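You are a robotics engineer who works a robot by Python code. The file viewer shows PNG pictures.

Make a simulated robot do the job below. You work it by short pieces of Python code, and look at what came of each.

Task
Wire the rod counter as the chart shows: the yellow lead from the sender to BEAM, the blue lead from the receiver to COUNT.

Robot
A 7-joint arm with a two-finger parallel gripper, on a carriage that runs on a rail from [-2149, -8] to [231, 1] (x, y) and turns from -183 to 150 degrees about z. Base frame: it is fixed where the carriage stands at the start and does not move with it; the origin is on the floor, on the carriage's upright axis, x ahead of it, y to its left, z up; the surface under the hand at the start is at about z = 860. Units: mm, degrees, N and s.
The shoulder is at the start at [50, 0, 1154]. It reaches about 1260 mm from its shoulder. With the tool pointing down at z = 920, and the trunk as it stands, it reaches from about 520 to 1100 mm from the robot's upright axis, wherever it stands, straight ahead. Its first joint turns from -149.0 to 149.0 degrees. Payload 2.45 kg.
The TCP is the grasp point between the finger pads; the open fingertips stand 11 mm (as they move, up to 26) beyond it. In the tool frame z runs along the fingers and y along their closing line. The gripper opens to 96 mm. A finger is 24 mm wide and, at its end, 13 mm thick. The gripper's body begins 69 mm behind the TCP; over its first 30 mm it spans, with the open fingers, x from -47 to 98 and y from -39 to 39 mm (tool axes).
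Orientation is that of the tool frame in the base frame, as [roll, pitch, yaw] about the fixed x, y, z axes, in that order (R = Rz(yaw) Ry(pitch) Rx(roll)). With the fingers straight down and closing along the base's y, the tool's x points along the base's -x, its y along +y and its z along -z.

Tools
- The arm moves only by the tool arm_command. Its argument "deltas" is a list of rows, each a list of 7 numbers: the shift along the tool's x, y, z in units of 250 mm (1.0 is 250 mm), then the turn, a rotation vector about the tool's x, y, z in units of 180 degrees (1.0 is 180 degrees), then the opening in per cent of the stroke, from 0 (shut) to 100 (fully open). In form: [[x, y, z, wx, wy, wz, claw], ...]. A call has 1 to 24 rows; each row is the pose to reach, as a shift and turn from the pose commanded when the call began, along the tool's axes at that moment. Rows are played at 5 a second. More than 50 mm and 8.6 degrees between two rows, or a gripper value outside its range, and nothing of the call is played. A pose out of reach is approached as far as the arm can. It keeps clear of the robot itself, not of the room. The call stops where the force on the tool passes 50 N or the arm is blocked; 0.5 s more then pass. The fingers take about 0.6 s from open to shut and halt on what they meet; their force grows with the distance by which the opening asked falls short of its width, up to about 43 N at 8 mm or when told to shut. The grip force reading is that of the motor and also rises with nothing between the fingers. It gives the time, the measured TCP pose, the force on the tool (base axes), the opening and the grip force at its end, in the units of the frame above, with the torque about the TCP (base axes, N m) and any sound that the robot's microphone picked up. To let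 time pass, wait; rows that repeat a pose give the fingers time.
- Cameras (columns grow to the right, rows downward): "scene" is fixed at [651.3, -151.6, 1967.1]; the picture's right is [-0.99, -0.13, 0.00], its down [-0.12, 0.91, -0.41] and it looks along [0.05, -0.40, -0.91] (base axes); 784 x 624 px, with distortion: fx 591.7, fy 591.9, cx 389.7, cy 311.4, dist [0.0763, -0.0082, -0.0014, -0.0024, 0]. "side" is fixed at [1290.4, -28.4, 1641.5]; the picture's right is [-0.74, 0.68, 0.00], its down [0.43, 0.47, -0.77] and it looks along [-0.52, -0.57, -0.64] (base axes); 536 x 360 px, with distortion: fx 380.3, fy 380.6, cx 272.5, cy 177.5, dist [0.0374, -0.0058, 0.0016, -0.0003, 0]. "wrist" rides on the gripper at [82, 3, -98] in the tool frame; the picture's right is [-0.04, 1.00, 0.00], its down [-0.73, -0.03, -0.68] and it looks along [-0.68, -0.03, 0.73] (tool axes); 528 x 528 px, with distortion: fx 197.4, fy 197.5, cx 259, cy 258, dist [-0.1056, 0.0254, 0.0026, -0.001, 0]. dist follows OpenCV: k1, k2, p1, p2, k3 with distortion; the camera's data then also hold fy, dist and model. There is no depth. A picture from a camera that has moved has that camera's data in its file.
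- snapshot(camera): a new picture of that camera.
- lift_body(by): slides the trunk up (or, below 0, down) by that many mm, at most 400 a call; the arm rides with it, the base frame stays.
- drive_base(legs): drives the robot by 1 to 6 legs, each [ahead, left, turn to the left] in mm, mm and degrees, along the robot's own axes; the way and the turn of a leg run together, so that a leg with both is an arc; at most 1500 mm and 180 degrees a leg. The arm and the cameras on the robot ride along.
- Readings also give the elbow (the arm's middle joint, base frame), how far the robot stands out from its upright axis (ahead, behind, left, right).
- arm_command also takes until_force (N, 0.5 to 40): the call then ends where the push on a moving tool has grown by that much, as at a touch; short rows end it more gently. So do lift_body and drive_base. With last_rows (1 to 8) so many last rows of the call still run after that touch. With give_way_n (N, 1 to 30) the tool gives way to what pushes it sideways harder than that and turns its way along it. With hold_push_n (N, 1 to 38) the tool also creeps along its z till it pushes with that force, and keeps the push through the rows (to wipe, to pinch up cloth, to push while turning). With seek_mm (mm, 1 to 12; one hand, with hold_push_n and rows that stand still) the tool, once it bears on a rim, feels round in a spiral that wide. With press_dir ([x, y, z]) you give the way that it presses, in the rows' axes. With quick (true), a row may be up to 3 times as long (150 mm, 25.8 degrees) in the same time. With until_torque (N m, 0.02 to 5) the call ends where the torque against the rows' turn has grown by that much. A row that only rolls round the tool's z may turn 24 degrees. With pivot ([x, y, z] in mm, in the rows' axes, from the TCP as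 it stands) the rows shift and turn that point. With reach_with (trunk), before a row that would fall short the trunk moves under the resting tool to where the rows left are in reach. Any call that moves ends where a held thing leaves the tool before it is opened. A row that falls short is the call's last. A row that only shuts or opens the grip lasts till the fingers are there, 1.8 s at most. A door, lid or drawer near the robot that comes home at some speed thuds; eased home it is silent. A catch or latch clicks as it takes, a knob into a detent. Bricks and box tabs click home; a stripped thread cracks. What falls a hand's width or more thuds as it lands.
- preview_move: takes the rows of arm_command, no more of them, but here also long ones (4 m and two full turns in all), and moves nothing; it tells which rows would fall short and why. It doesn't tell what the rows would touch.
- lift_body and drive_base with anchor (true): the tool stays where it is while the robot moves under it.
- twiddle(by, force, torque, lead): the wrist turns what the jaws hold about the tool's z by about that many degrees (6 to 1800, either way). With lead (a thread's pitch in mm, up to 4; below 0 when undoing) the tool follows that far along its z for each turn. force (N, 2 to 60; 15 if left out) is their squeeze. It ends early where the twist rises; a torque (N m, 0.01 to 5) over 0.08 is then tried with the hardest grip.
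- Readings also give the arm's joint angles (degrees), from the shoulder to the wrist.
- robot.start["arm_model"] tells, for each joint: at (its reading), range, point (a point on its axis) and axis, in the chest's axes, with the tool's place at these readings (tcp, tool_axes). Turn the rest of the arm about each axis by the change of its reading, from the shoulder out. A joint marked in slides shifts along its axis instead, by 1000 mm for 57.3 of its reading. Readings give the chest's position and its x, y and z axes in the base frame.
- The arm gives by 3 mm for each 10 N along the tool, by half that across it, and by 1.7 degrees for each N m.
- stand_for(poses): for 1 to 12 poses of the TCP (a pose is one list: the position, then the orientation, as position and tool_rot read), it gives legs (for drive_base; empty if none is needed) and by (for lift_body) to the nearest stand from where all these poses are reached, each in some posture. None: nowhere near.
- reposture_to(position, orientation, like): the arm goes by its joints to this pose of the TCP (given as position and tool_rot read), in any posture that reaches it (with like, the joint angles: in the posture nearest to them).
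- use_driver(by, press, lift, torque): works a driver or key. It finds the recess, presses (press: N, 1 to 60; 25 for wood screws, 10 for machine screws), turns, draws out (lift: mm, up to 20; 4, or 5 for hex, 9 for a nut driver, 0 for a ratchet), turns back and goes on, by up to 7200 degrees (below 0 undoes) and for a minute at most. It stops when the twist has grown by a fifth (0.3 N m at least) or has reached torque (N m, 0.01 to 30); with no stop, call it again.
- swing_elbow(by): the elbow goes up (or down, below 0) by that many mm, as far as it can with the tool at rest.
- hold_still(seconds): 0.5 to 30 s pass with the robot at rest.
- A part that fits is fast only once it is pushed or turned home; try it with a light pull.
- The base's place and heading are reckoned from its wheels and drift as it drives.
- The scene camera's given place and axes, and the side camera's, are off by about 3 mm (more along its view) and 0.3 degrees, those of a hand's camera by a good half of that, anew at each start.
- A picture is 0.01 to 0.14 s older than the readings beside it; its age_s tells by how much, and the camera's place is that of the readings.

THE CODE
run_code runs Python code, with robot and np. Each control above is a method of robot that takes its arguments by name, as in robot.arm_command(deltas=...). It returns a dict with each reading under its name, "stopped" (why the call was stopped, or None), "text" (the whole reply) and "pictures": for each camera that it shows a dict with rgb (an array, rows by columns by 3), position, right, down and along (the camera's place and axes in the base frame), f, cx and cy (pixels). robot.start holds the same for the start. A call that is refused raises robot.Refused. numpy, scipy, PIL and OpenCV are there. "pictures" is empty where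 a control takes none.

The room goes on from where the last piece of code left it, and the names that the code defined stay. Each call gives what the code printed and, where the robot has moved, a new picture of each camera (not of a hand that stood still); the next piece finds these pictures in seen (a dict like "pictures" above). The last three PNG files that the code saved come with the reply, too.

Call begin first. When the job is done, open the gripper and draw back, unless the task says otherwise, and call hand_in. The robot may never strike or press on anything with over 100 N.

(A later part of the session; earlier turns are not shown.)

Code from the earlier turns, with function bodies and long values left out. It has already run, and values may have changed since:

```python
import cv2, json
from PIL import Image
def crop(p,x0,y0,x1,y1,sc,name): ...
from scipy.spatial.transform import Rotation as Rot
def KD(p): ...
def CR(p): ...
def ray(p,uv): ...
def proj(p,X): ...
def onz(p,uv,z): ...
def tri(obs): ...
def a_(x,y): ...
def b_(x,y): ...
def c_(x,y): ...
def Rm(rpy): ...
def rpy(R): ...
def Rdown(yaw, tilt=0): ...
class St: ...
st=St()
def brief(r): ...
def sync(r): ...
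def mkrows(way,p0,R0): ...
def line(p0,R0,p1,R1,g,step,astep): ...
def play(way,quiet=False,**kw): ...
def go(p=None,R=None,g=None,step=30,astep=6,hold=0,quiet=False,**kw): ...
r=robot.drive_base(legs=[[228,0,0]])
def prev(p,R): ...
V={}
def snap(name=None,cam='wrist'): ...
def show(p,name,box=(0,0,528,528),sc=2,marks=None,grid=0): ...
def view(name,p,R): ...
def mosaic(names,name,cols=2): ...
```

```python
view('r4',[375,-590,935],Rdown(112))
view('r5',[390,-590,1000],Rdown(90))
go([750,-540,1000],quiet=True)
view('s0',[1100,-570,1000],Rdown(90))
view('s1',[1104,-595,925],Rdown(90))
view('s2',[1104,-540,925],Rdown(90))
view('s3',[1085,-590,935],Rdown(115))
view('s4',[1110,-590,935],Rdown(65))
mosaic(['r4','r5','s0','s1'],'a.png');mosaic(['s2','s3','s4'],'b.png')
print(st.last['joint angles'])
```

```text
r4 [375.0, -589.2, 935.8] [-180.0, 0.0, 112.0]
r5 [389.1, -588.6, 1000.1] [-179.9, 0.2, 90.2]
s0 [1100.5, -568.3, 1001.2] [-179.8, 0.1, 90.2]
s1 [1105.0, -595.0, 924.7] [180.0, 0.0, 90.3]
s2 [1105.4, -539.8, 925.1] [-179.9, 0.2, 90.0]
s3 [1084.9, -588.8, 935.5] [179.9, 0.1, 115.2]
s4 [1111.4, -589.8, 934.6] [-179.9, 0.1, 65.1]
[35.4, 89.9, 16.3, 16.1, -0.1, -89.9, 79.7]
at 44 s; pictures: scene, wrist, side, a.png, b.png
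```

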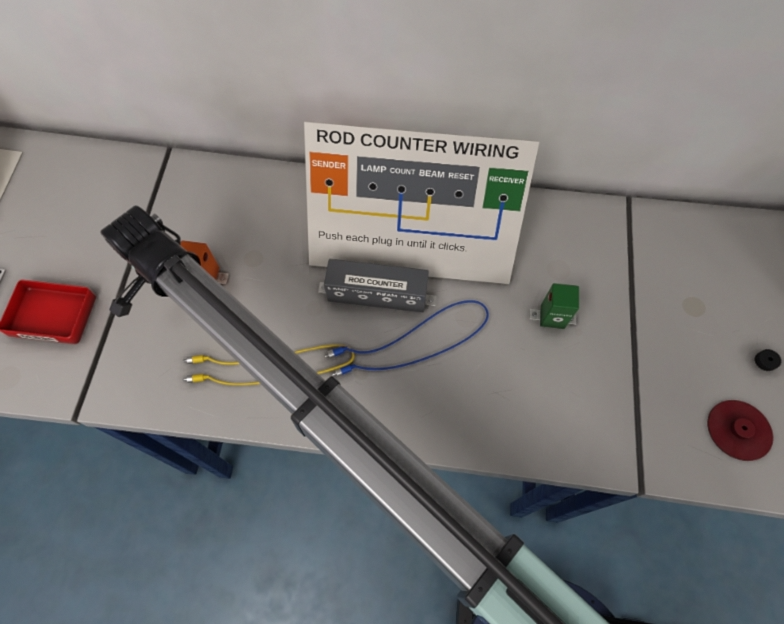

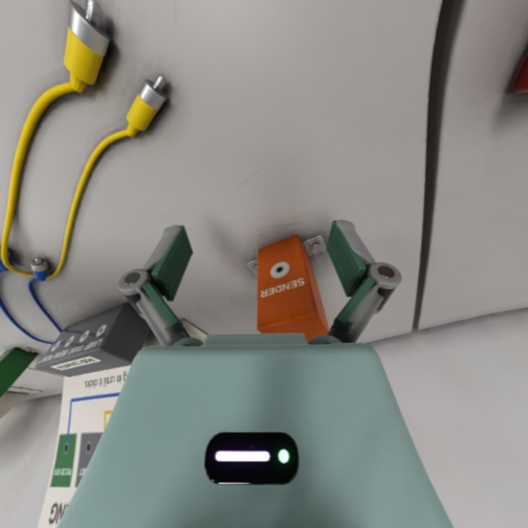

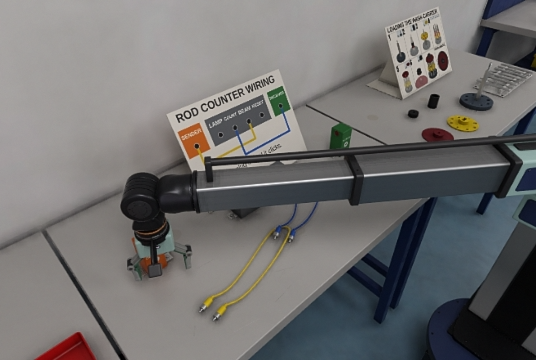

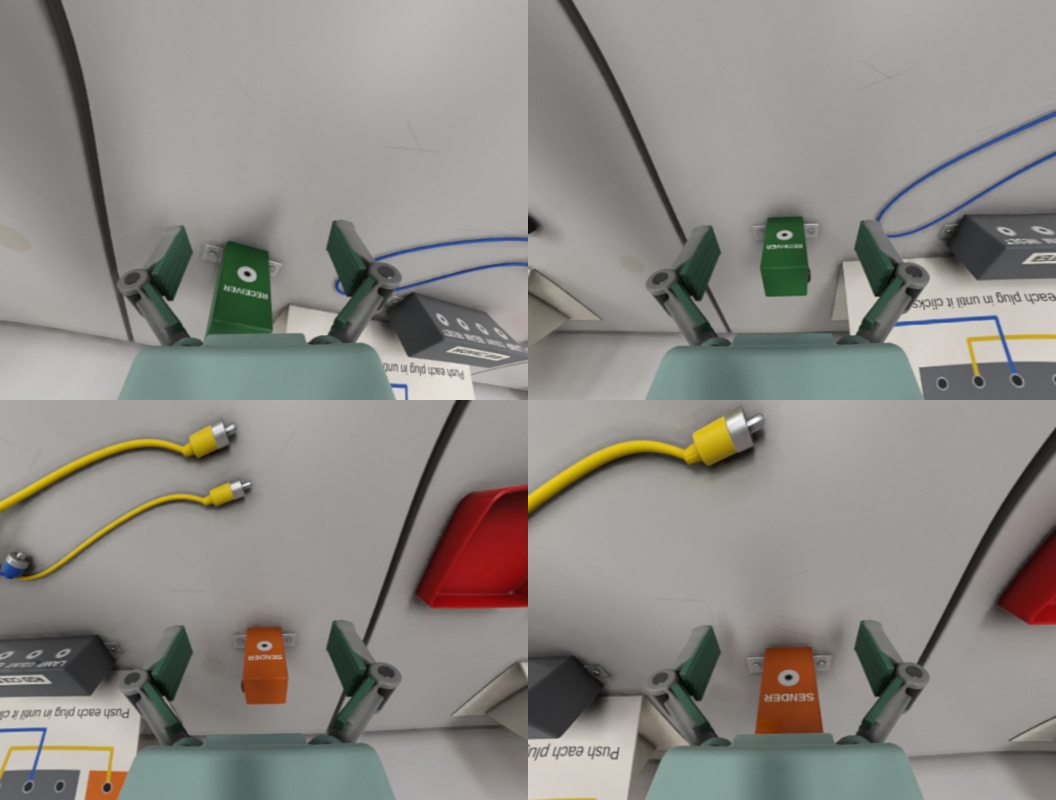

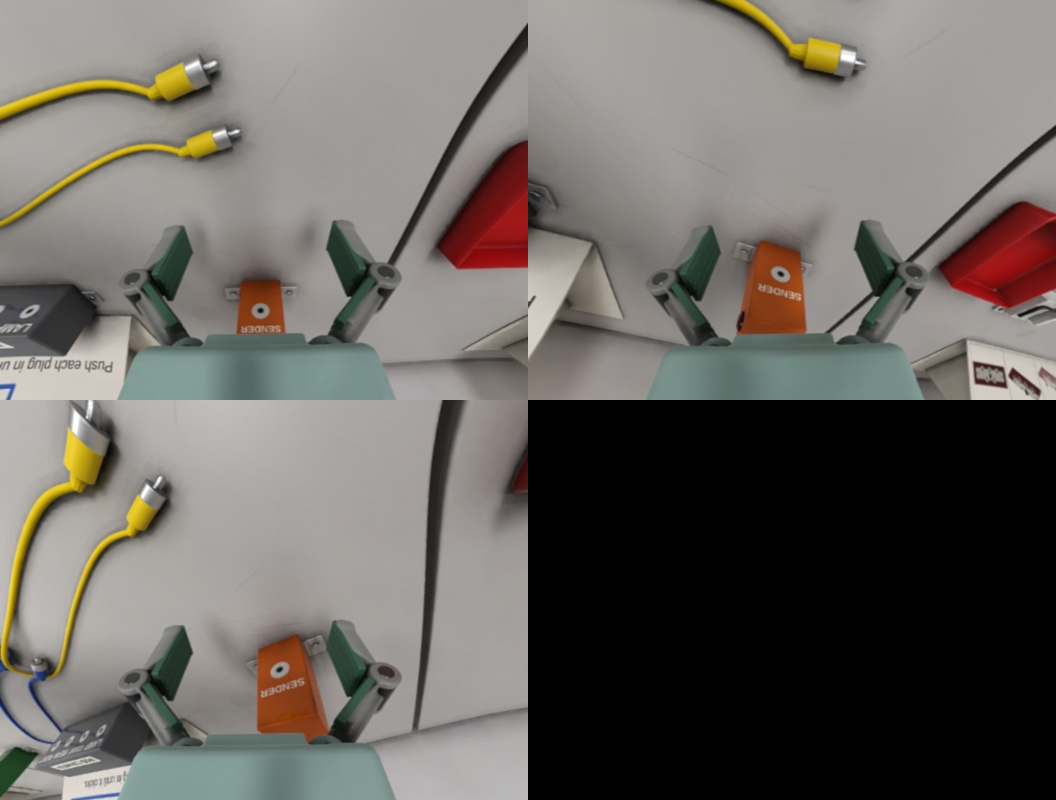

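```python
from scipy.optimize import least_squares
from scipy import ndimage as ndi
SK={'sender':np.array([1105,-640,912.]),'lamp':np.array([819,-642,912.]),'count':np.array([771,-643,912.]),'beam':np.array([724,-643,912.]),'reset':np.array([676,-644,912.]),'recv':np.array([390,-645,912.])}
def rect(p,C,half=20,res=0.2,ax=(np.array([-1.,0,0]),np.array([0,0,-1.]))):
    g=np.arange(-half,half+1e-6,res); A,B=np.meshgrid(g,g)
    X=C+A[...,None]*ax[0]+B[...,None]*ax[1]
    uv=proj(p,X.reshape(-1,3)).reshape(len(g),len(g),2).astype(np.float32)
    return cv2.remap(np.ascontiguousarray(p['rgb']),uv[...,0],uv[...,1],cv2.INTER_CUBIC),g
def ringfit(p,C):
    im,g=rect(p,C); m=im.min(2).astype(float)
    yy,xx=np.meshgrid(g,g,indexing='ij')
    k=((np.hypot(xx,yy)<8.5)&(np.hypot(xx,yy)>4.5)).astype(float); k/=k.sum()
    k2=((np.hypot(xx,yy)<12)&(np.hypot(xx,yy)>10))|(np.hypot(xx,yy)<2.5); k=k-k2/k2.sum()
    sc=cv2.filter2D(m,-1,k); sc[np.hypot(xx,yy)>9]=-999
    i,j=np.unravel_index(sc.argmax(),sc.shape); c=np.array([g[j],g[i]])
    for it in range(3):
        P=[]
        for a in np.arange(0,360,6):
            d=np.array([np.cos(np.radians(a)),np.sin(np.radians(a))]); rr=np.arange(6.5,12,0.1)
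            q=c+rr[:,None]*d; v=ndi.map_coordinates(m,[(q[:,1]-g[0])/0.2,(q[:,0]-g[0])/0.2],order=1,mode='nearest')
            dv=ndi.gaussian_filter1d(v,4,order=1); P.append(q[dv.argmin()])
        P=np.array(P)
        f=least_squares(lambda x:np.linalg.norm(P-x[:2],axis=1)-x[2],[c[0],c[1],9],loss='soft_l1',f_scale=0.2); c=f.x[:2]
    X=C+c[0]*np.array([-1.,0,0])+c[1]*np.array([0,0,-1.])
    im=im.copy(); cv2.circle(im,tuple(np.round((c-g[0])/0.2).astype(int).tolist()),int(f.x[2]/0.2),(255,0,255),1)
    return X,proj(p,X)[0],f.x[2],np.std(f.fun),im
use={'sender':['s0','s1','s2','s3','s4'],'lamp':['c0','c2','c3','c4'],'count':['c0','c1','c2','c3','c5'],'beam':['c0','c1','c2','c4','c5'],'reset':['c0','c2','c3','c4'],'recv':['r0','r1','r3','r4','r5']}
for it in range(2):
    OB=[];tiles=[]
    for k,ns in use.items():
        row=[];ob=[]
        for n in ns:
            X,uv,rad,e,im=ringfit(V[n],SK[k]); row.append(im); ob.append((V[n],uv)); OB.append((k,n,uv))
            if it: print(k,n,X,uv,round(rad,2),round(e,2))
        X,e=tri(ob); SK[k]=X; print('==',k,X,e)
        while len(row)<5: row.append(row[0]*0)
        tiles.append(np.hstack(row))
Image.fromarray(np.vstack(tiles)).save('a.png')
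for n in V: print(n,V[n]['R'].T@(V[n]['position']-V[n]['tcp']), V[n]['R'].T@V[n]['along']*100)
```

```text
== sender [1103.94 -646.23  903.88] [0.75 0.8  0.33 1.03 0.58]
== lamp [ 816.27 -646.91  904.96] [0.3  0.47 1.25 1.36]
== count [ 767.76 -646.2   905.59] [0.6  1.08 0.35 1.01 1.06]
== beam [ 720.3  -645.97  905.37] [0.34 0.96 0.82 0.95 0.81]
== reset [ 671.8  -647.64  904.43] [0.28 0.93 0.97 1.03]
== recv [ 384.58 -648.83  903.68] [0.51 0.68 0.79 0.86 0.96]
sender s0 [1103.4  -646.23  903.06] [264.03 245.38] 9.87 0.33
sender s1 [1103.91 -646.23  902.79] [260.14 277.09] 9.81 0.14
sender s2 [1104.14 -646.23  903.58] [260.04 310.2 ] 9.76 0.16
sender s3 [1103.94 -646.23  905.26] [252.22 273.62] 9.75 0.15
sender s4 [1104.16 -646.23  904.7 ] [279.27 269.32] 9.78 0.16
== sender [1103.93 -646.23  903.87] [0.74 0.81 0.33 1.02 0.59]
lamp c0 [ 816.62 -646.91  904.78] [310.83 259.92] 9.93 0.27
lamp c2 [ 815.79 -646.91  905.03] [322.53 321.47] 9.87 0.14
lamp c3 [ 814.99 -646.91  906.11] [246.91 287.81] 9.65 0.13
lamp c4 [ 817.7  -646.91  903.82] [431.58 211.57] 9.8 0.07
== lamp [ 816.28 -646.9   904.96] [0.32 0.47 1.25 1.36]
count c0 [ 768.36 -646.2   905.57] [275.84 260.88] 9.82 0.26
count c1 [ 766.77 -646.2   905.13] [279.67 276.93] 9.66 0.09
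count c2 [ 767.47 -646.2   905.34] [280.97 322.73] 9.75 0.12
count c3 [ 767.39 -646.2   906.9 ] [199.11 268.73] 9.53 0.11
count c5 [ 768.76 -646.2   904.86] [278.15 241.3 ] 9.71 0.2
== count [ 767.76 -646.21  905.57] [0.6  1.06 0.36 1.01 1.06]
beam c0 [ 720.52 -645.97  905.87] [240.93 261.85] 9.76 0.27
beam c1 [ 719.37 -645.97  905.56] [228.47 278.23] 9.67 0.11
beam c2 [ 719.49 -645.97  905.55] [239.35 323.57] 9.74 0.13
beam c4 [ 721.05 -645.97  904.73] [314.66 268.79] 9.72 0.12
beam c5 [ 721.11 -645.97  905.26] [230.97 242.77] 9.68 0.17
== beam [ 720.31 -645.99  905.37] [0.37 0.96 0.84 0.94 0.81]
reset c0 [ 671.94 -647.64  904.12] [206.65 262.78] 9.82 0.29
reset c2 [ 670.87 -647.64  904.71] [198.64 323.86] 9.8 0.16
reset c3 [ 672.41 -647.64  905.69] [ 79.97 219.58] 9.63 0.07
reset c4 [ 671.93 -647.64  903.18] [269.7  290.13] 9.92 0.18
== reset [ 671.8  -647.61  904.45] [0.29 0.95 0.97 1.03]
recv r0 [ 384.57 -648.83  904.35] [254.58 278.53] 9.78 0.09
recv r1 [ 385.16 -648.83  904.08] [256.77 312.82] 9.88 0.15
recv r3 [ 385.14 -648.83  903.04] [318.01 268.57] 9.8 0.11
recv r4 [ 383.75 -648.83  904.34] [246.75 273.54] 9.77 0.16
recv r5 [ 384.09 -648.83  902.23] [256.15 234.41] 9.88 0.27
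== recv [ 384.58 -648.84  903.68] [0.5  0.67 0.78 0.87 0.96]
c0 [ 81.63   5.81 -99.6 ] [-67.61  -2.98  73.62]
c1 [ 80.69   3.61 -97.01] [-67.83  -2.89  73.43]
c2 [ 81.01   4.11 -99.05] [-67.78  -2.83  73.46]
c3 [ 80.02   3.76 -98.22] [-67.88  -2.69  73.39]
c4 [ 82.79   3.75 -97.4 ] [-67.82  -2.76  73.43]
c5 [ 80.99   4.64 -97.9 ] [-67.83  -2.67  73.43]
r0 [ 81.2    3.97 -97.99] [-67.74  -2.63  73.52]
r1 [ 82.63   5.7  -99.24] [-67.89  -2.58  73.38]
r2 [ 80.08   4.3  -97.36] [-67.84  -2.74  73.41]
r3 [ 82.69   4.56 -97.86] [-68.07  -2.69  73.2 ]
r4 [ 81.86   3.2  -98.3 ] [-67.99  -2.7   73.28]
r5 [ 81.24   4.41 -97.69] [-67.7   -2.87  73.53]
s0 [ 81.32   2.74 -97.85] [-67.73  -2.66  73.51]
s1 [ 82.78   3.53 -97.7 ] [-67.81  -3.01  73.43]
s2 [ 81.56   4.43 -96.99] [-67.91  -2.36  73.36]
s3 [ 79.04   5.17 -98.43] [-67.83  -2.91  73.41]
s4 [ 80.74   3.61 -99.65] [-67.79  -2.79  73.45]
at 44 s; pictures: a.png
```

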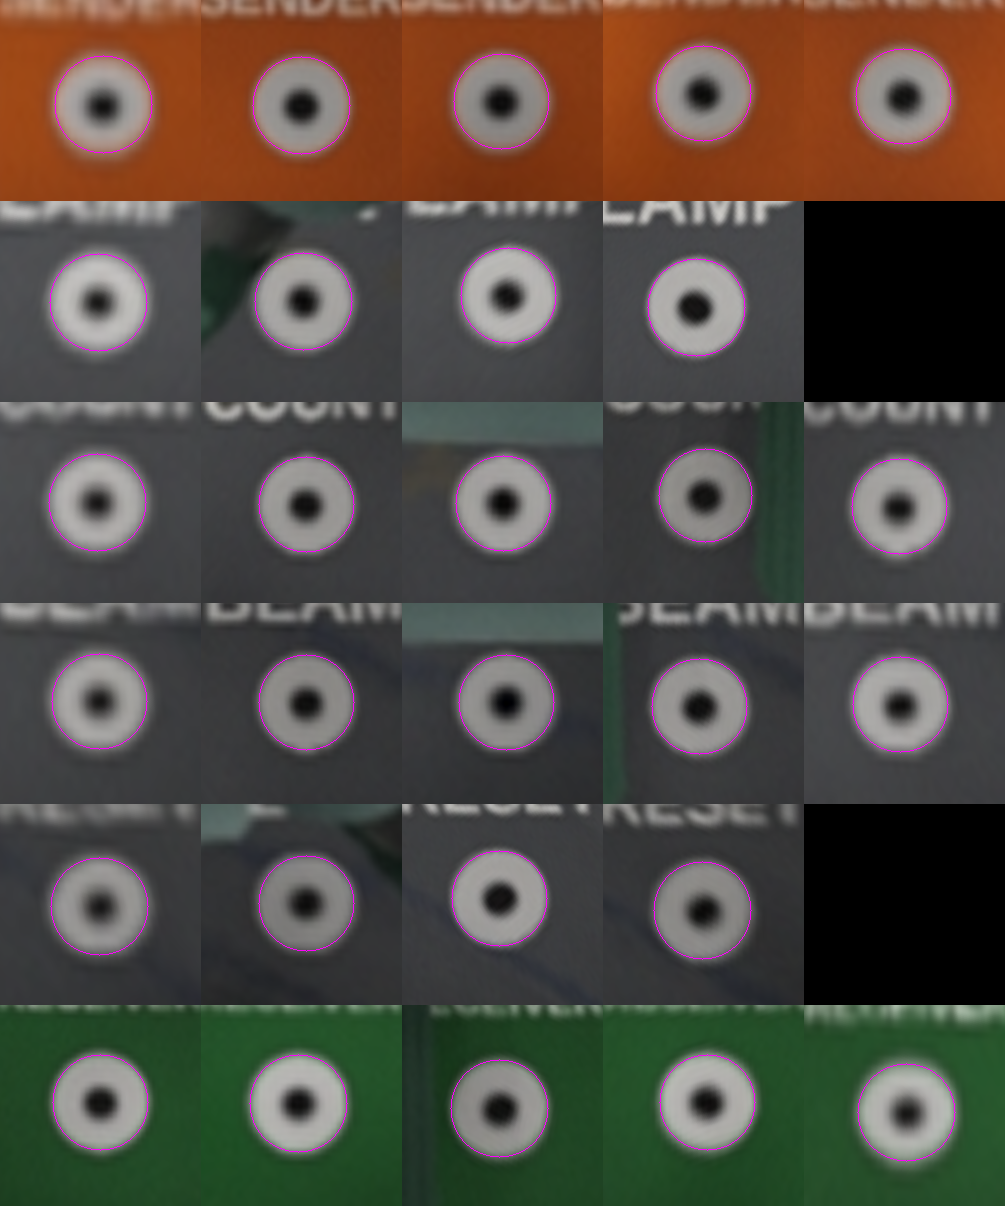

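```python
CMD={'c0':([748,-540,1000],90),'c1':([748,-590,930],90),'c2':([748,-520,920],90),'c3':([790,-585,925],125),'c4':([705,-585,925],55),'c5':([748,-605,965],90),'r0':([390,-595,925],90),'r1':([390,-540,920],90),'r2':([420,-585,925],125),'r3':([365,-585,925],58),'r4':([375,-590,935],112),'r5':([390,-590,1000],90),'s0':([1100,-570,1000],90),'s1':([1104,-595,925],90),'s2':([1104,-540,925],90),'s3':([1085,-590,935],115),'s4':([1110,-590,935],65)}
for n,(p,y) in CMD.items(): V[n]['cp']=np.array(p,float); V[n]['cR']=Rdown(y)
t_ct=np.mean([V[n]['R'].T@(V[n]['position']-V[n]['tcp']) for n in CMD],0)
R_ct=Rot.from_matrix([V[n]['R'].T@CR(V[n]) for n in CMD]).mean().as_matrix()
print(t_ct,R_ct)
for n in CMD:
    v=V[n]; Rt=CR(v)@R_ct.T; pt=v['position']-Rt@t_ct
    print(n,'read-cmd',v['tcp']-v['cp'],'cam-cmd',pt-v['cp'],np.degrees(Rot.from_matrix(Rt@v['cR'].T).as_rotvec()))
def toolpose(v,src):
    if src=='cam': Rt=CR(v)@R_ct.T; return v['position']-Rt@t_ct,Rt
    if src=='cmd': return v['cp'],v['cR']
    return v['tcp'],v['R']
def mkcam(v,pt,Rt,t,Rc):
    q=dict(v); M=Rt@Rc; q['position']=pt+Rt@t; q['right'],q['down'],q['along']=M.T; return q
keys=list(SK)
for src in ['cam','cmd','read']:
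    def res(x):
        t=t_ct+x[:3]; Rc=Rot.from_rotvec(np.radians(x[3:6])).as_matrix()@R_ct; o=[]
        for k,n,uv in OB:
            q=mkcam(V[n],*toolpose(V[n],src),t,Rc); i=keys.index(k)
            o+=list((proj(q,x[6+3*i:9+3*i])[0]-uv)/0.4)
        return np.r_[o,x[:3]/1.5,x[3:6]/0.2]
    f=least_squares(res,np.r_[np.zeros(6),np.concatenate([SK[k] for k in keys])])
    print(src,'rms px',np.std(f.fun[:-6])*0.4,f.x[:6]); print(f.x[6:].reshape(-1,3))
```

```text
[ 81.31   4.19 -98.13] [[-0.04 -0.73 -0.68]
 [ 1.   -0.03 -0.03]
 [ 0.   -0.68  0.73]]
c0 read-cmd [-0.5 -1.4  1.5] cam-cmd [ 0.83 -0.78  2.73] [-0.04  0.14  0.05]
c1 read-cmd [ 1.7 -0.1 -0.2] cam-cmd [ 0.93 -0.72 -1.32] [0.   0.21 0.2 ]
c2 read-cmd [-1.7  0.5  0.6] cam-cmd [-1.87  0.26  1.47] [-0.07  0.09  0.13]
c3 read-cmd [-1.6 -0.5 -0.1] cam-cmd [-1.13 -1.82  0.03] [0.1  0.15 0.02]
c4 read-cmd [1.2 0.1 1. ] cam-cmd [1.68 1.59 0.26] [ 0.06 -0.27 -0.1 ]
c5 read-cmd [ 1.6  0.7 -1. ] cam-cmd [ 2.14  0.38 -1.24] [0.   0.01 0.18]
r0 read-cmd [-0.2 -0.3  0.3] cam-cmd [-0.28 -0.29  0.06] [ 0.07 -0.1   0.1 ]
r1 read-cmd [-0.8 -1.4  1.7] cam-cmd [ 0.92 -0.17  2.87] [-0.15 -0.05  0.08]
r2 read-cmd [0.8 0.  0. ] cam-cmd [ 1.59 -0.97 -0.76] [0.02 0.13 0.01]
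r3 read-cmd [-0.4  0.7  0.3] cam-cmd [0.54 1.35 0.3 ] [-0.   -0.21 -0.23]
r4 read-cmd [0.  0.8 0.8] cam-cmd [-0.99  0.76  1.14] [-0.13 -0.02  0.08]
r5 read-cmd [-0.9  1.4  0.1] cam-cmd [-0.83  1.49 -0.47] [-0.11  0.11  0.11]
s0 read-cmd [0.5 1.7 1.2] cam-cmd [-0.83  1.82  0.82] [-0.03  0.08  0.15]
s1 read-cmd [ 1.   0.  -0.3] cam-cmd [ 0.02  1.5  -0.74] [0.01 0.02 0.11]
s2 read-cmd [1.4 0.2 0.1] cam-cmd [ 2.13  0.33 -0.96] [-0.26 -0.07  0.14]
s3 read-cmd [-0.1  1.2  0.5] cam-cmd [ 1.58 -0.52  0.81] [-0.07 -0.11  0.1 ]
s4 read-cmd [ 1.4  0.2 -0.4] cam-cmd [ 0.61 -0.01  1.08] [-0.02  0.13  0.08]
cam rms px 0.42197323807914516 [-1.    2.34 -0.13  0.1  -0.04 -0.07]
[[1106.25 -646.5   904.89]
 [ 818.29 -647.64  905.19]
 [ 770.03 -646.95  905.84]
 [ 722.47 -646.95  905.97]
 [ 674.24 -648.28  905.18]
 [ 386.8  -649.29  904.6 ]]
cmd rms px 0.6924031512425519 [ 2.69 -0.09  0.   -0.03 -0.64  0.27]
[[1102.39 -647.66  903.49]
 [ 814.87 -644.35  906.98]
 [ 766.8  -646.89  905.18]
 [ 718.33 -647.18  904.79]
 [ 671.54 -645.44  905.5 ]
 [ 383.9  -652.11  901.03]]
read rms px 0.3928278013708389 [-0.82 -0.32 -0.04  0.09 -0.13 -0.32]
[[1104.49 -647.96  903.64]
 [ 817.15 -649.48  903.6 ]
 [ 768.17 -648.1   904.81]
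 [ 720.14 -648.36  905.1 ]
 [ 671.55 -649.77  904.2 ]
 [ 384.55 -648.27  905.59]]
at 44 s; pictures: none, as the robot has not moved
```

```python
SK={'sender':np.array([1104.5,-647,904.8]),'count':np.array([768.3,-647.7,905.]),'beam':np.array([720.3,-647.8,905.]),'recv':np.array([384.8,-648.7,904.8])}
go([1090,-540,960],Rdown(90),quiet=True)
view('y0',[1060,-520,915],Rdown(104))
view('y1',[1085,-470,915],Rdown(150))
view('y2',[1095,-465,915],Rdown(193))
go([900,-500,950],quiet=True)
view('b0',[835,-510,915],Rdown(205))
view('b1',[865,-495,915],Rdown(205))
view('b2',[820,-575,915],Rdown(118))
def ortho(p,C,half=50,res=0.2):
    im,g=rect(p,np.array(C,float),half,res,ax=(np.array([-1.,0,0]),np.array([0,1.,0])))
    im=im.copy()
    for x in range(int(np.ceil((C[0]-half)/10))*10,int(C[0]+half),10):
        u=int((C[0]-x+half)/res); cv2.line(im,(u,0),(u,8),(255,0,0),1); cv2.putText(im,str(x),(u-14,20),0,0.36,(255,0,0),1,cv2.LINE_AA)
    for y in range(int(np.ceil((C[1]-half)/10))*10,int(C[1]+half),10):
        v=int((y-C[1]+half)/res); cv2.line(im,(0,v),(8,v),(255,0,0),1); cv2.putText(im,str(y),(10,v+4),0,0.36,(255,0,0),1,cv2.LINE_AA)
    return im
def grid(ims,name,cols=2):
    ims=list(ims)
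    while len(ims)%cols: ims.append(ims[0]*0)
    Image.fromarray(np.vstack([np.hstack(ims[i:i+cols]) for i in range(0,len(ims),cols)])).save(name)
grid([ortho(V[n],[795,-520,868]) for n in ['b0','b1','b2','c3']],'a.png')
grid([ortho(V[n],[1060,-470,868]) for n in ['y0','y1','y2','s2']],'b.png')
```

```text
y0 [1060.7, -520.6, 913.4] [180.0, 0.2, 104.0]
y1 [1085.6, -470.1, 913.5] [-180.0, 0.3, 150.0]
y2 [1095.0, -464.1, 914.6] [-180.0, 0.2, -167.1]
b0 [835.3, -507.2, 916.8] [179.9, 0.1, -155.0]
b1 [864.5, -495.5, 918.1] [180.0, 0.0, -155.1]
b2 [821.5, -575.3, 915.1] [179.9, -0.2, 117.8]
at 58 s; pictures: scene, wrist, side, a.png, b.png
```

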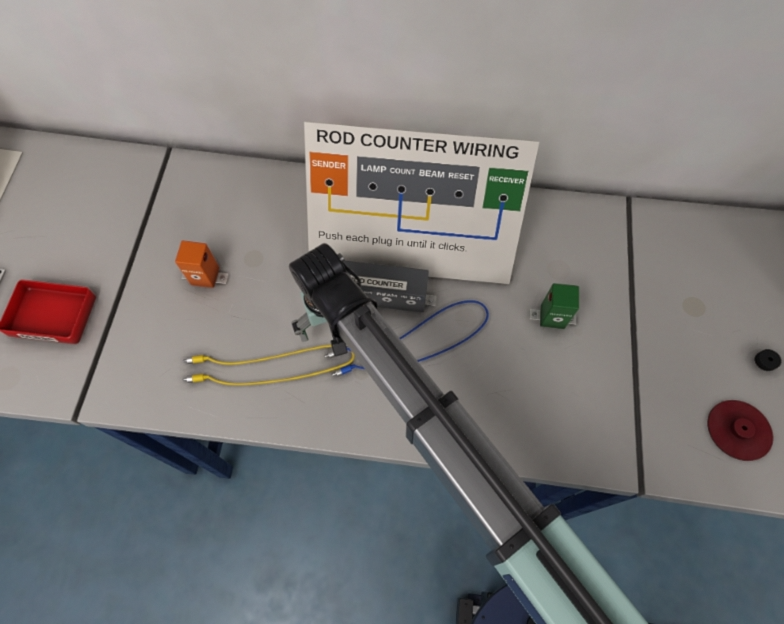

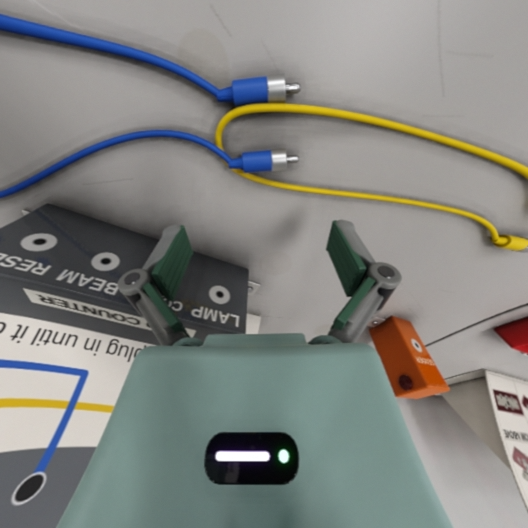

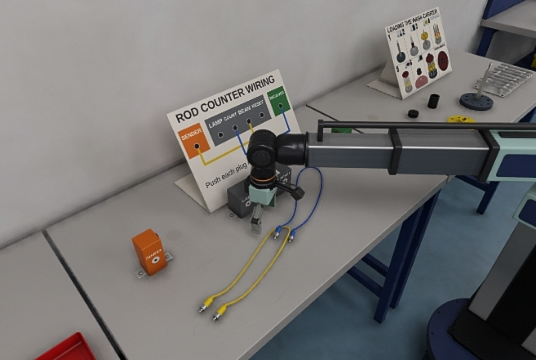

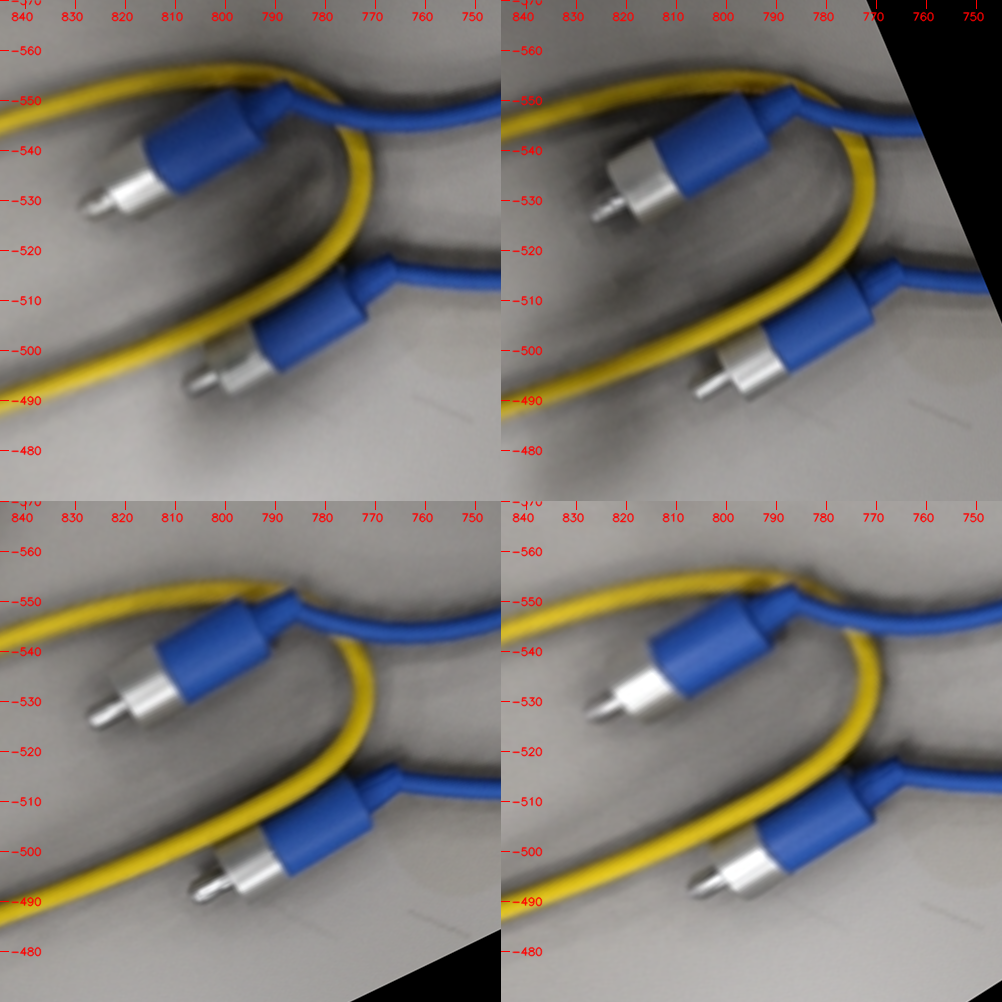

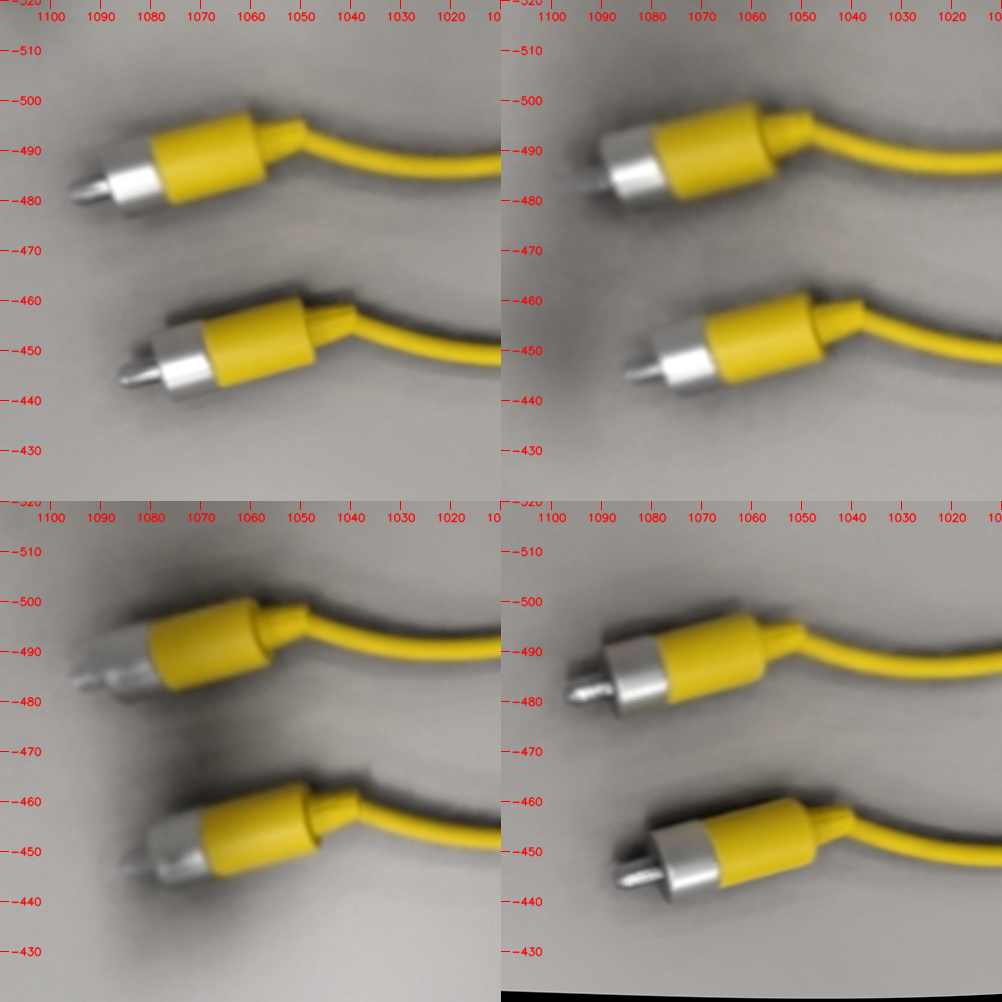

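```python
go([820,-540,940],quiet=True)
go([720,-440,930],Rdown(180),g=16,hold=3)
go([720,-440,896],step=10,hold=2)
show(snap('g16'),'a.png',(150,150,370,370),4,grid=20)
r=go([720,-440,880],step=1,until_force=3)
r=robot.hold_still(seconds=0.6);brief(r)
go([720,-440,910],step=10,hold=2)
```

```text
t 62.0 pos [720.3, -440.7, 929.1] rot [-179.8, 0.0, 179.9] F [-0.6, 0.8, -0.3] T [-0.01, 0.01, -0.02] gap 14.7 gf 0.1 stopped None
   | mean force: [-0.68, -0.18, -0.22]
   | joints allow a turn about the tool's z of: [210.0, -120.0]
t 63.3 pos [720.2, -438.7, 895.6] rot [-179.8, 0.0, 179.8] F [-0.7, 0.0, 0.0] T [0.01, 0.0, -0.02] gap 14.7 gf 0.1 stopped None
   | mean force: [-0.17, 0.13, -0.41]
   | joints allow a turn about the tool's z of: [210.0, -120.0]
t 66.5 pos [719.2, -439.6, 885.6] rot [-179.9, 0.0, 179.8] F [0.1, 0.5, 0.8] T [0.01, 0.03, 0.01] gap 14.7 gf 0.0 stopped stopped in row 14: the force on the tool changed by as much as was asked; the commanded pose now lies on the row's line, as far along as the tool got
   | joints allow a turn about the tool's z of: [210.0, -120.0]
   | stopped in row 14: the force on the tool changed by as much as was asked; the commanded pose now lies on the row's line, as far along as the tool got
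t 67.1 pos [719.2, -439.6, 885.6] rot [-179.9, -0.1, 179.8] F [0.3, 0.2, 0.3] T [-0.03, -0.02, -0.03] gap 14.7 gf 0.0 stopped None
   | mean force: [0.12, -0.18, 0.33]
t 68.2 pos [720.6, -439.2, 910.3] rot [-179.8, 0.0, 179.8] F [-0.2, 0.0, -0.6] T [-0.04, -0.01, -0.01] gap 14.7 gf 0.0 stopped None
   | mean force: [-0.13, 0.14, 0.02]
   | joints allow a turn about the tool's z of: [210.0, -120.0]
at 68 s; pictures: scene, wrist, side, a.png
```

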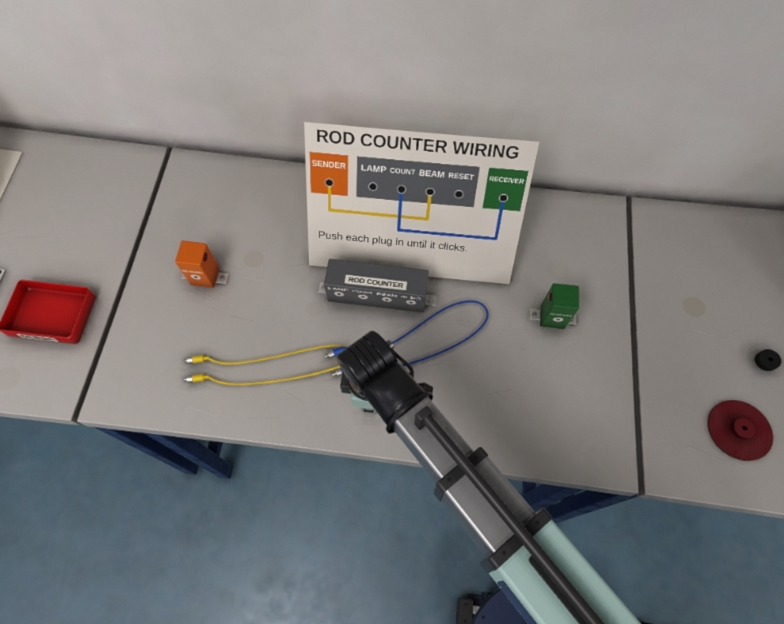

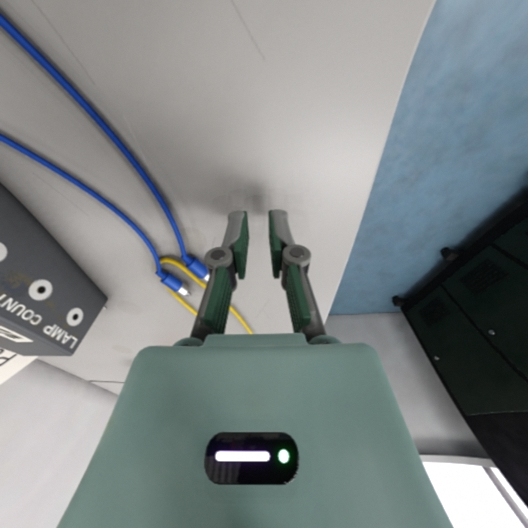

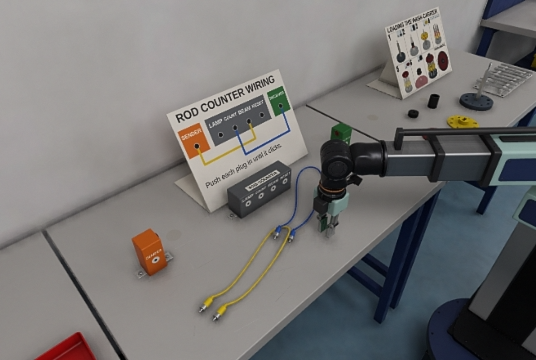

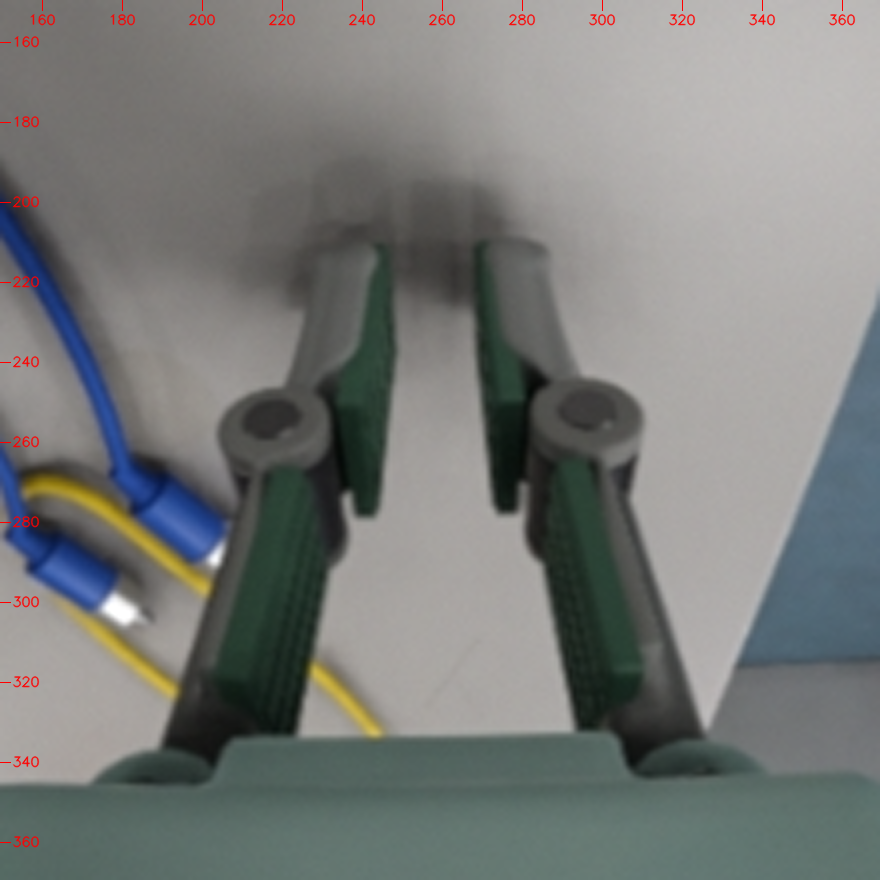

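```python
def play(way,quiet=False,**kw):
    r=None
    while way:
        ch,way=way[:24],way[24:]
        p0=st.p.copy()
        r=robot.arm_command(deltas=mkrows(ch,st.p,st.R),**kw)
        st.last=r
        if r['stopped']:
            # commanded pose: nearest point of the planned path
            m=np.array(r['position'],float); best=None; a=p0; Ra=st.R
            for p,R,g in ch:
                d=p-a; L=d@d; t=np.clip((m-a)@d/L,0,1) if L>1e-9 else 0.
                q=a+t*d; e=np.linalg.norm(q-m)
                if best is None or e<best[0]: best=(e,q,R,g)
                a=p
            st.p,st.R,st.g=best[1].copy(),best[2].copy(),best[3]
            if 'on the row' not in r['stopped']: sync(r)
            break
        st.p,st.R,st.g=ch[-1][0].copy(),ch[-1][1].copy(),ch[-1][2]
    if not quiet or r['stopped']: brief(r)
    return r
def brief(r):
    print('t',r['t'],'pos',r['position'],'rot',r['tool_rot'],'F',r['contact_force'],'T',r['torque'],'gap',r['finger_gap'],'gf',r['gripper_force'],'| cmd',st.p)
    for l in r['text'].split('\n'):
        if not l.startswith(('t:','position','tool_rot','contact_force','torque','finger_gap','gripper_force','joint angles','joints allow','elbow','trunk travel','robot x','stands out','chest')): print('   |',l)
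W=V['g16']
def toolcam(v,t=None,Rc=None): return mkcam(v,np.zeros(3),np.eye(3),t_ct if t is None else t,R_ct if Rc is None else Rc)
TC=toolcam(W)
P=[[12,-7.35,25.5],[12,7.35,25.5],[-12,-7.35,25.5],[-12,7.35,25.5],[12,0,25.5],[-12,0,25.5]]
print(proj(TC,P))
show(W,'a.png',(225,195,295,290),10,marks=proj(TC,P),grid=10)
def dirv(a): return np.array([np.cos(np.radians(a)),np.sin(np.radians(a)),0])
tipb1=np.array([827.4,-526.8,0]); hb1=30.7
G=tipb1-27*dirv(hb1)
go([G[0],G[1],915],Rdown(hb1+180),g=23,step=20,hold=1)
go([G[0],G[1],902],step=8,hold=3)
p=snap('h1'); show(p,'b.png',(190,140,330,290),6,grid=10,marks=proj(TC,[[x,0,902-866.5] for x in (-27,-9,11,20)]))
```

```text
[[246.61 211.57]
 [267.47 210.82]
 [249.1  238.69]
 [267.87 238.09]
 [257.02 211.18]
 [258.47 238.39]]
t 70.1 pos [806.2, -538.9, 916.2] rot [179.9, 0.3, -149.1] F [-0.1, -0.5, 0.3] T [-0.01, -0.02, -0.01] gap 21.7 gf 0.0 | cmd [ 804.18 -540.58  915.  ]
t 71.2 pos [806.5, -540.0, 903.5] rot [-180.0, 0.3, -149.1] F [-0.3, 0.3, 0.8] T [-0.03, 0.04, 0.01] gap 21.7 gf 0.0 | cmd [ 804.18 -540.58  902.  ]
   | mean force: [0.06, -0.22, -0.31]
at 71 s; pictures: scene, wrist, side, a.png, b.png
```

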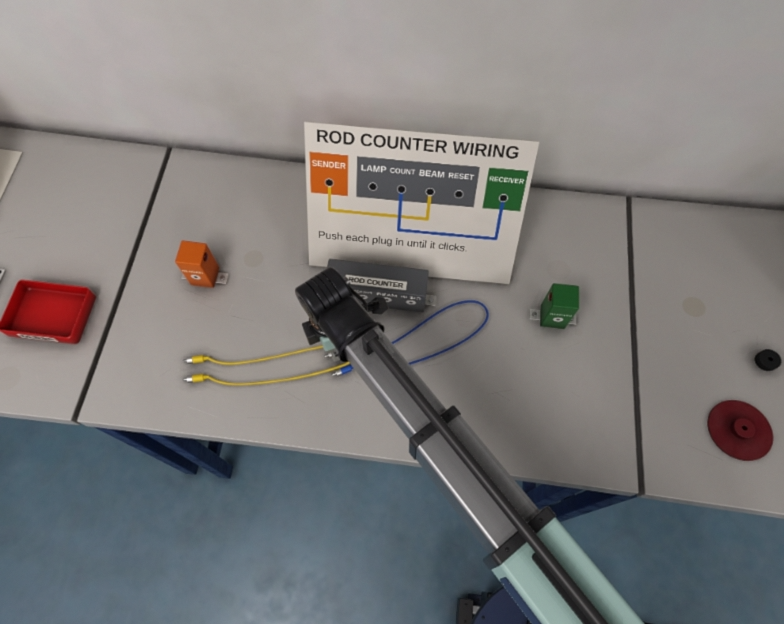

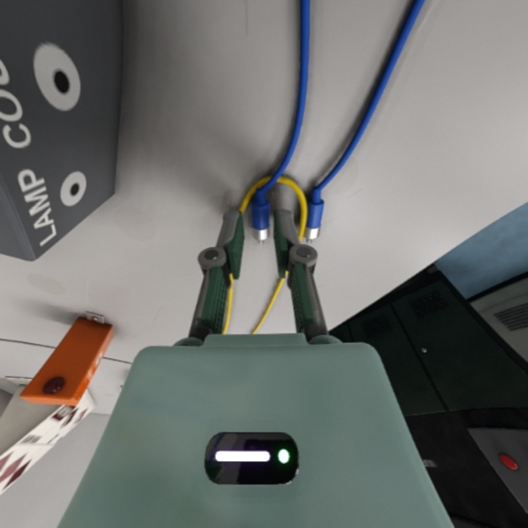

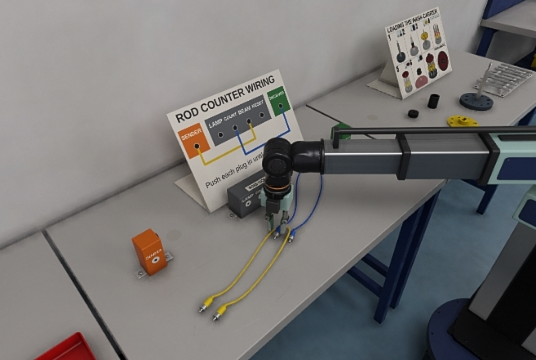

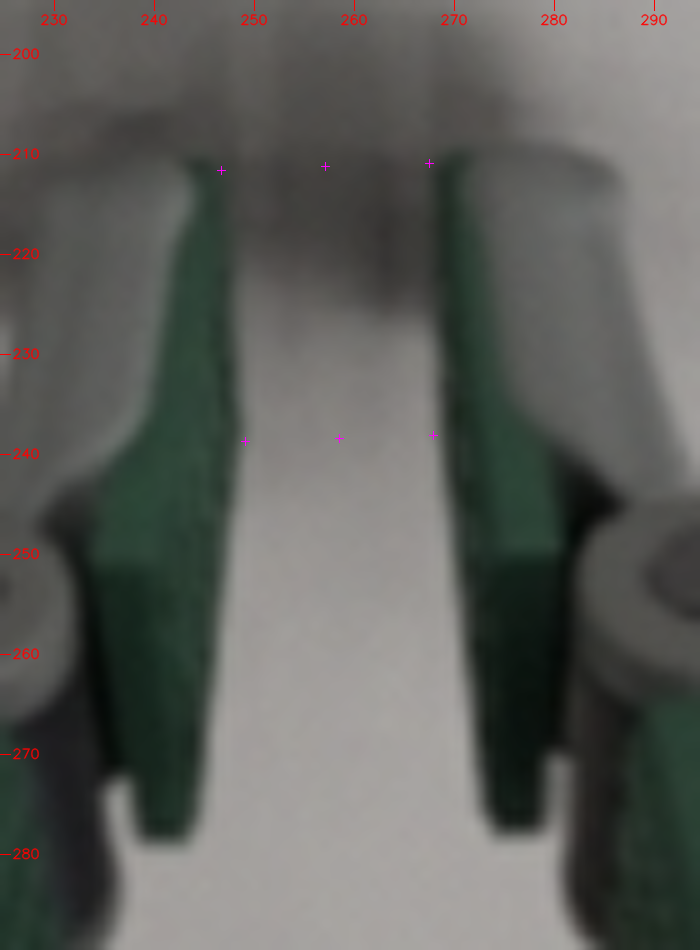

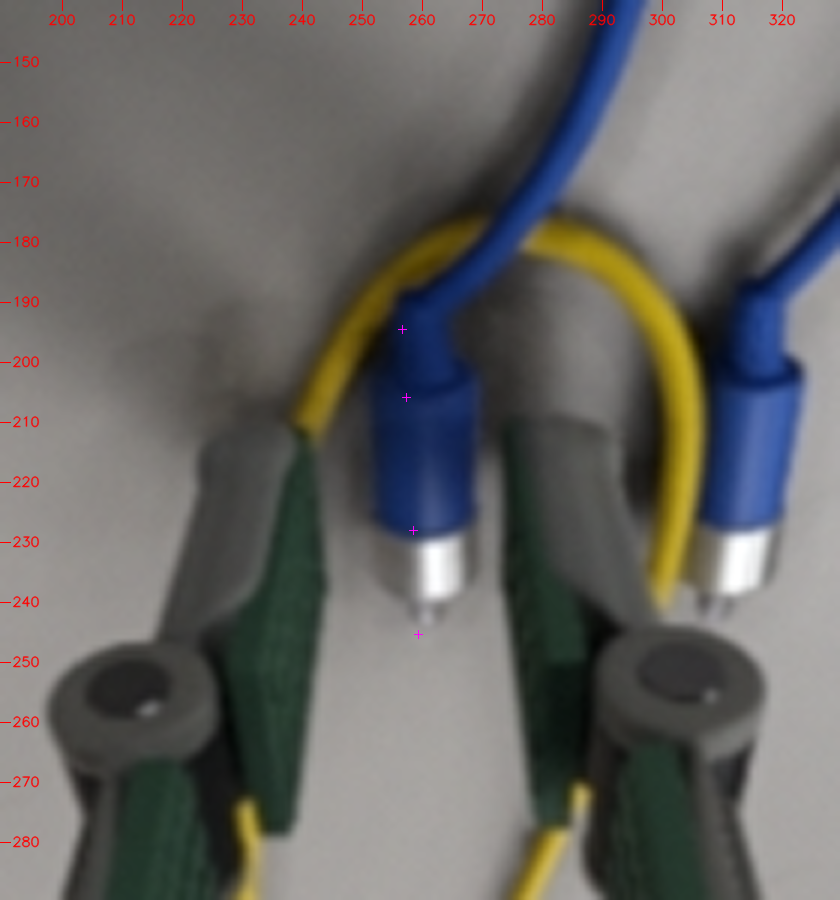

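```python
def rel(x=0,y=0,z=0): return st.p+st.R@np.array([x,y,z],float)
go(rel(0,1.5,0),g=19,hold=2,quiet=True)
r=go([st.p[0],st.p[1],887],step=1,until_force=2.5)
r=robot.hold_still(seconds=0.6);brief(r);st.last=r
p=snap('h2'); show(p,'b.png',(190,140,330,290),6,grid=10)
```

```text
t 75.3 pos [802.9, -538.6, 890.1] rot [-180.0, 0.3, -149.1] F [0.5, -0.1, 0.6] T [-0.03, 0.0, -0.01] gap 17.8 gf 0.1 | cmd [ 803.42 -539.29  890.1 ]
   | stopped in row 14: the force on the tool changed by as much as was asked; the commanded pose now lies on the row's line, as far along as the tool got
t 76.0 pos [802.9, -538.7, 890.1] rot [-180.0, 0.3, -149.1] F [0.4, -0.6, 0.3] T [0.0, 0.02, 0.01] gap 17.8 gf 0.1 | cmd [ 803.42 -539.29  890.1 ]
   | mean force: [-0.04, -0.03, 0.72]
at 76 s; pictures: scene, wrist, side, b.png
```

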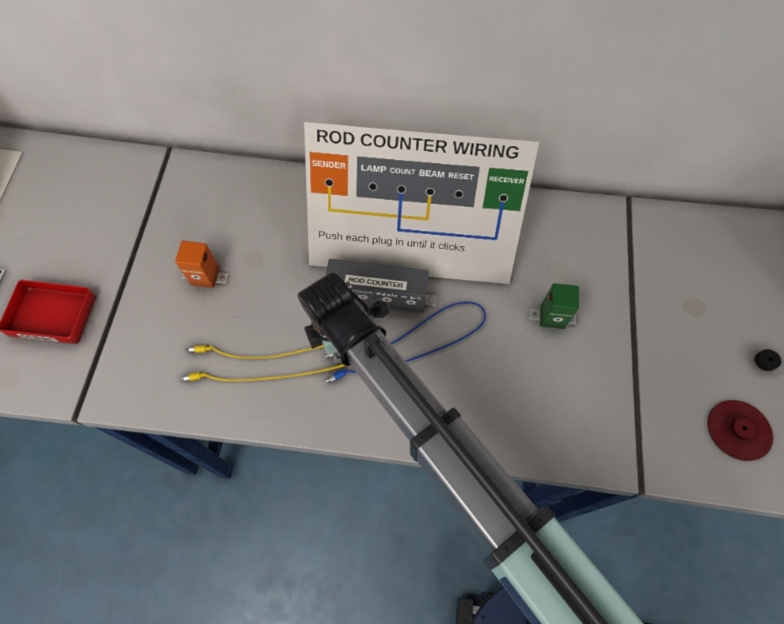

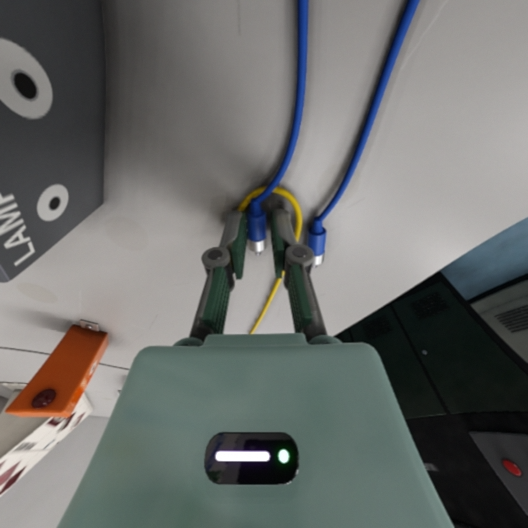

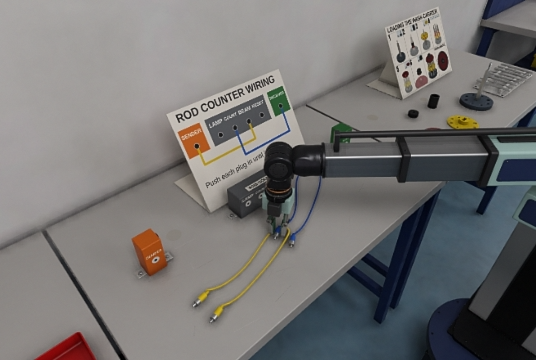

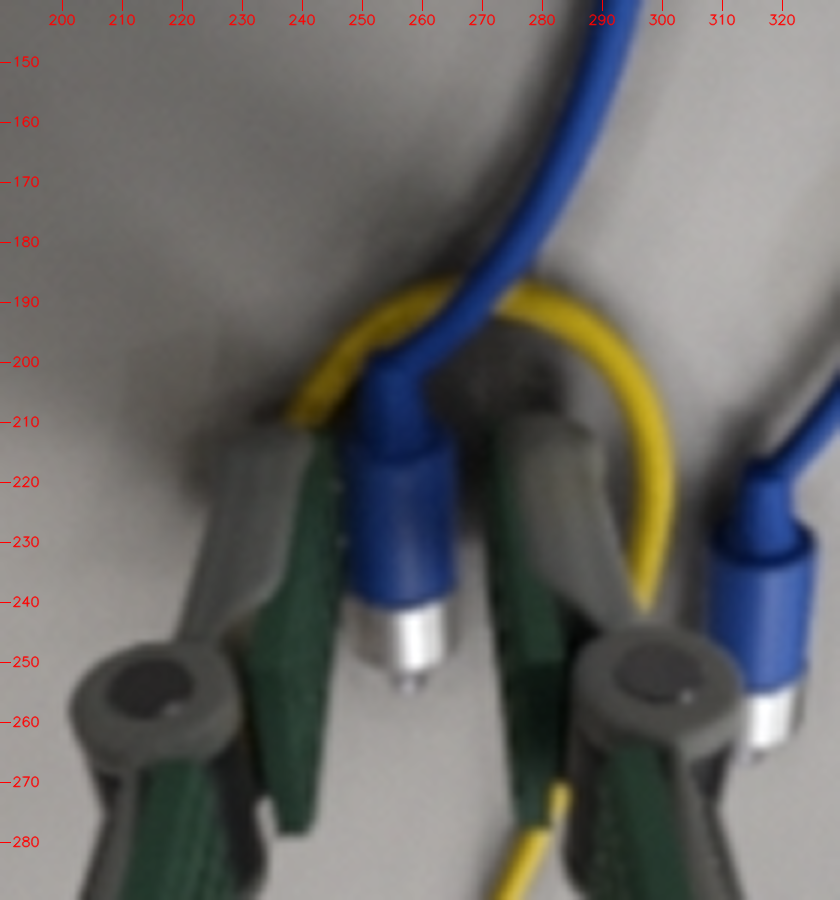

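```python
go(g=0,hold=4)
p=snap('h3'); a=show(p,None,(200,160,320,290),5,grid=10)
go(st.p+[0,0,18],step=3,hold=2)
p=snap('h4'); b=show(p,None,(200,160,320,290),5,grid=10)
grid([a,b],'a.png')
```

```text
t 80.4 pos [802.9, -538.6, 890.2] rot [179.7, -0.2, -149.1] F [-0.2, -0.9, -0.6] T [0.02, 0.0, -0.01] gap 15.1 gf 43.0 | cmd [ 803.42 -539.29  890.1 ]
   | mean force: [0.16, 0.06, 0.31]
t 82.2 pos [802.9, -537.2, 908.1] rot [179.7, -0.2, -149.1] F [-0.8, 0.2, 1.1] T [0.01, 0.03, -0.03] gap 15.1 gf 43.2 | cmd [ 803.42 -539.29  908.1 ]
   | mean force: [-0.34, 0.09, -0.25]
at 82 s; pictures: scene, wrist, side, a.png
```

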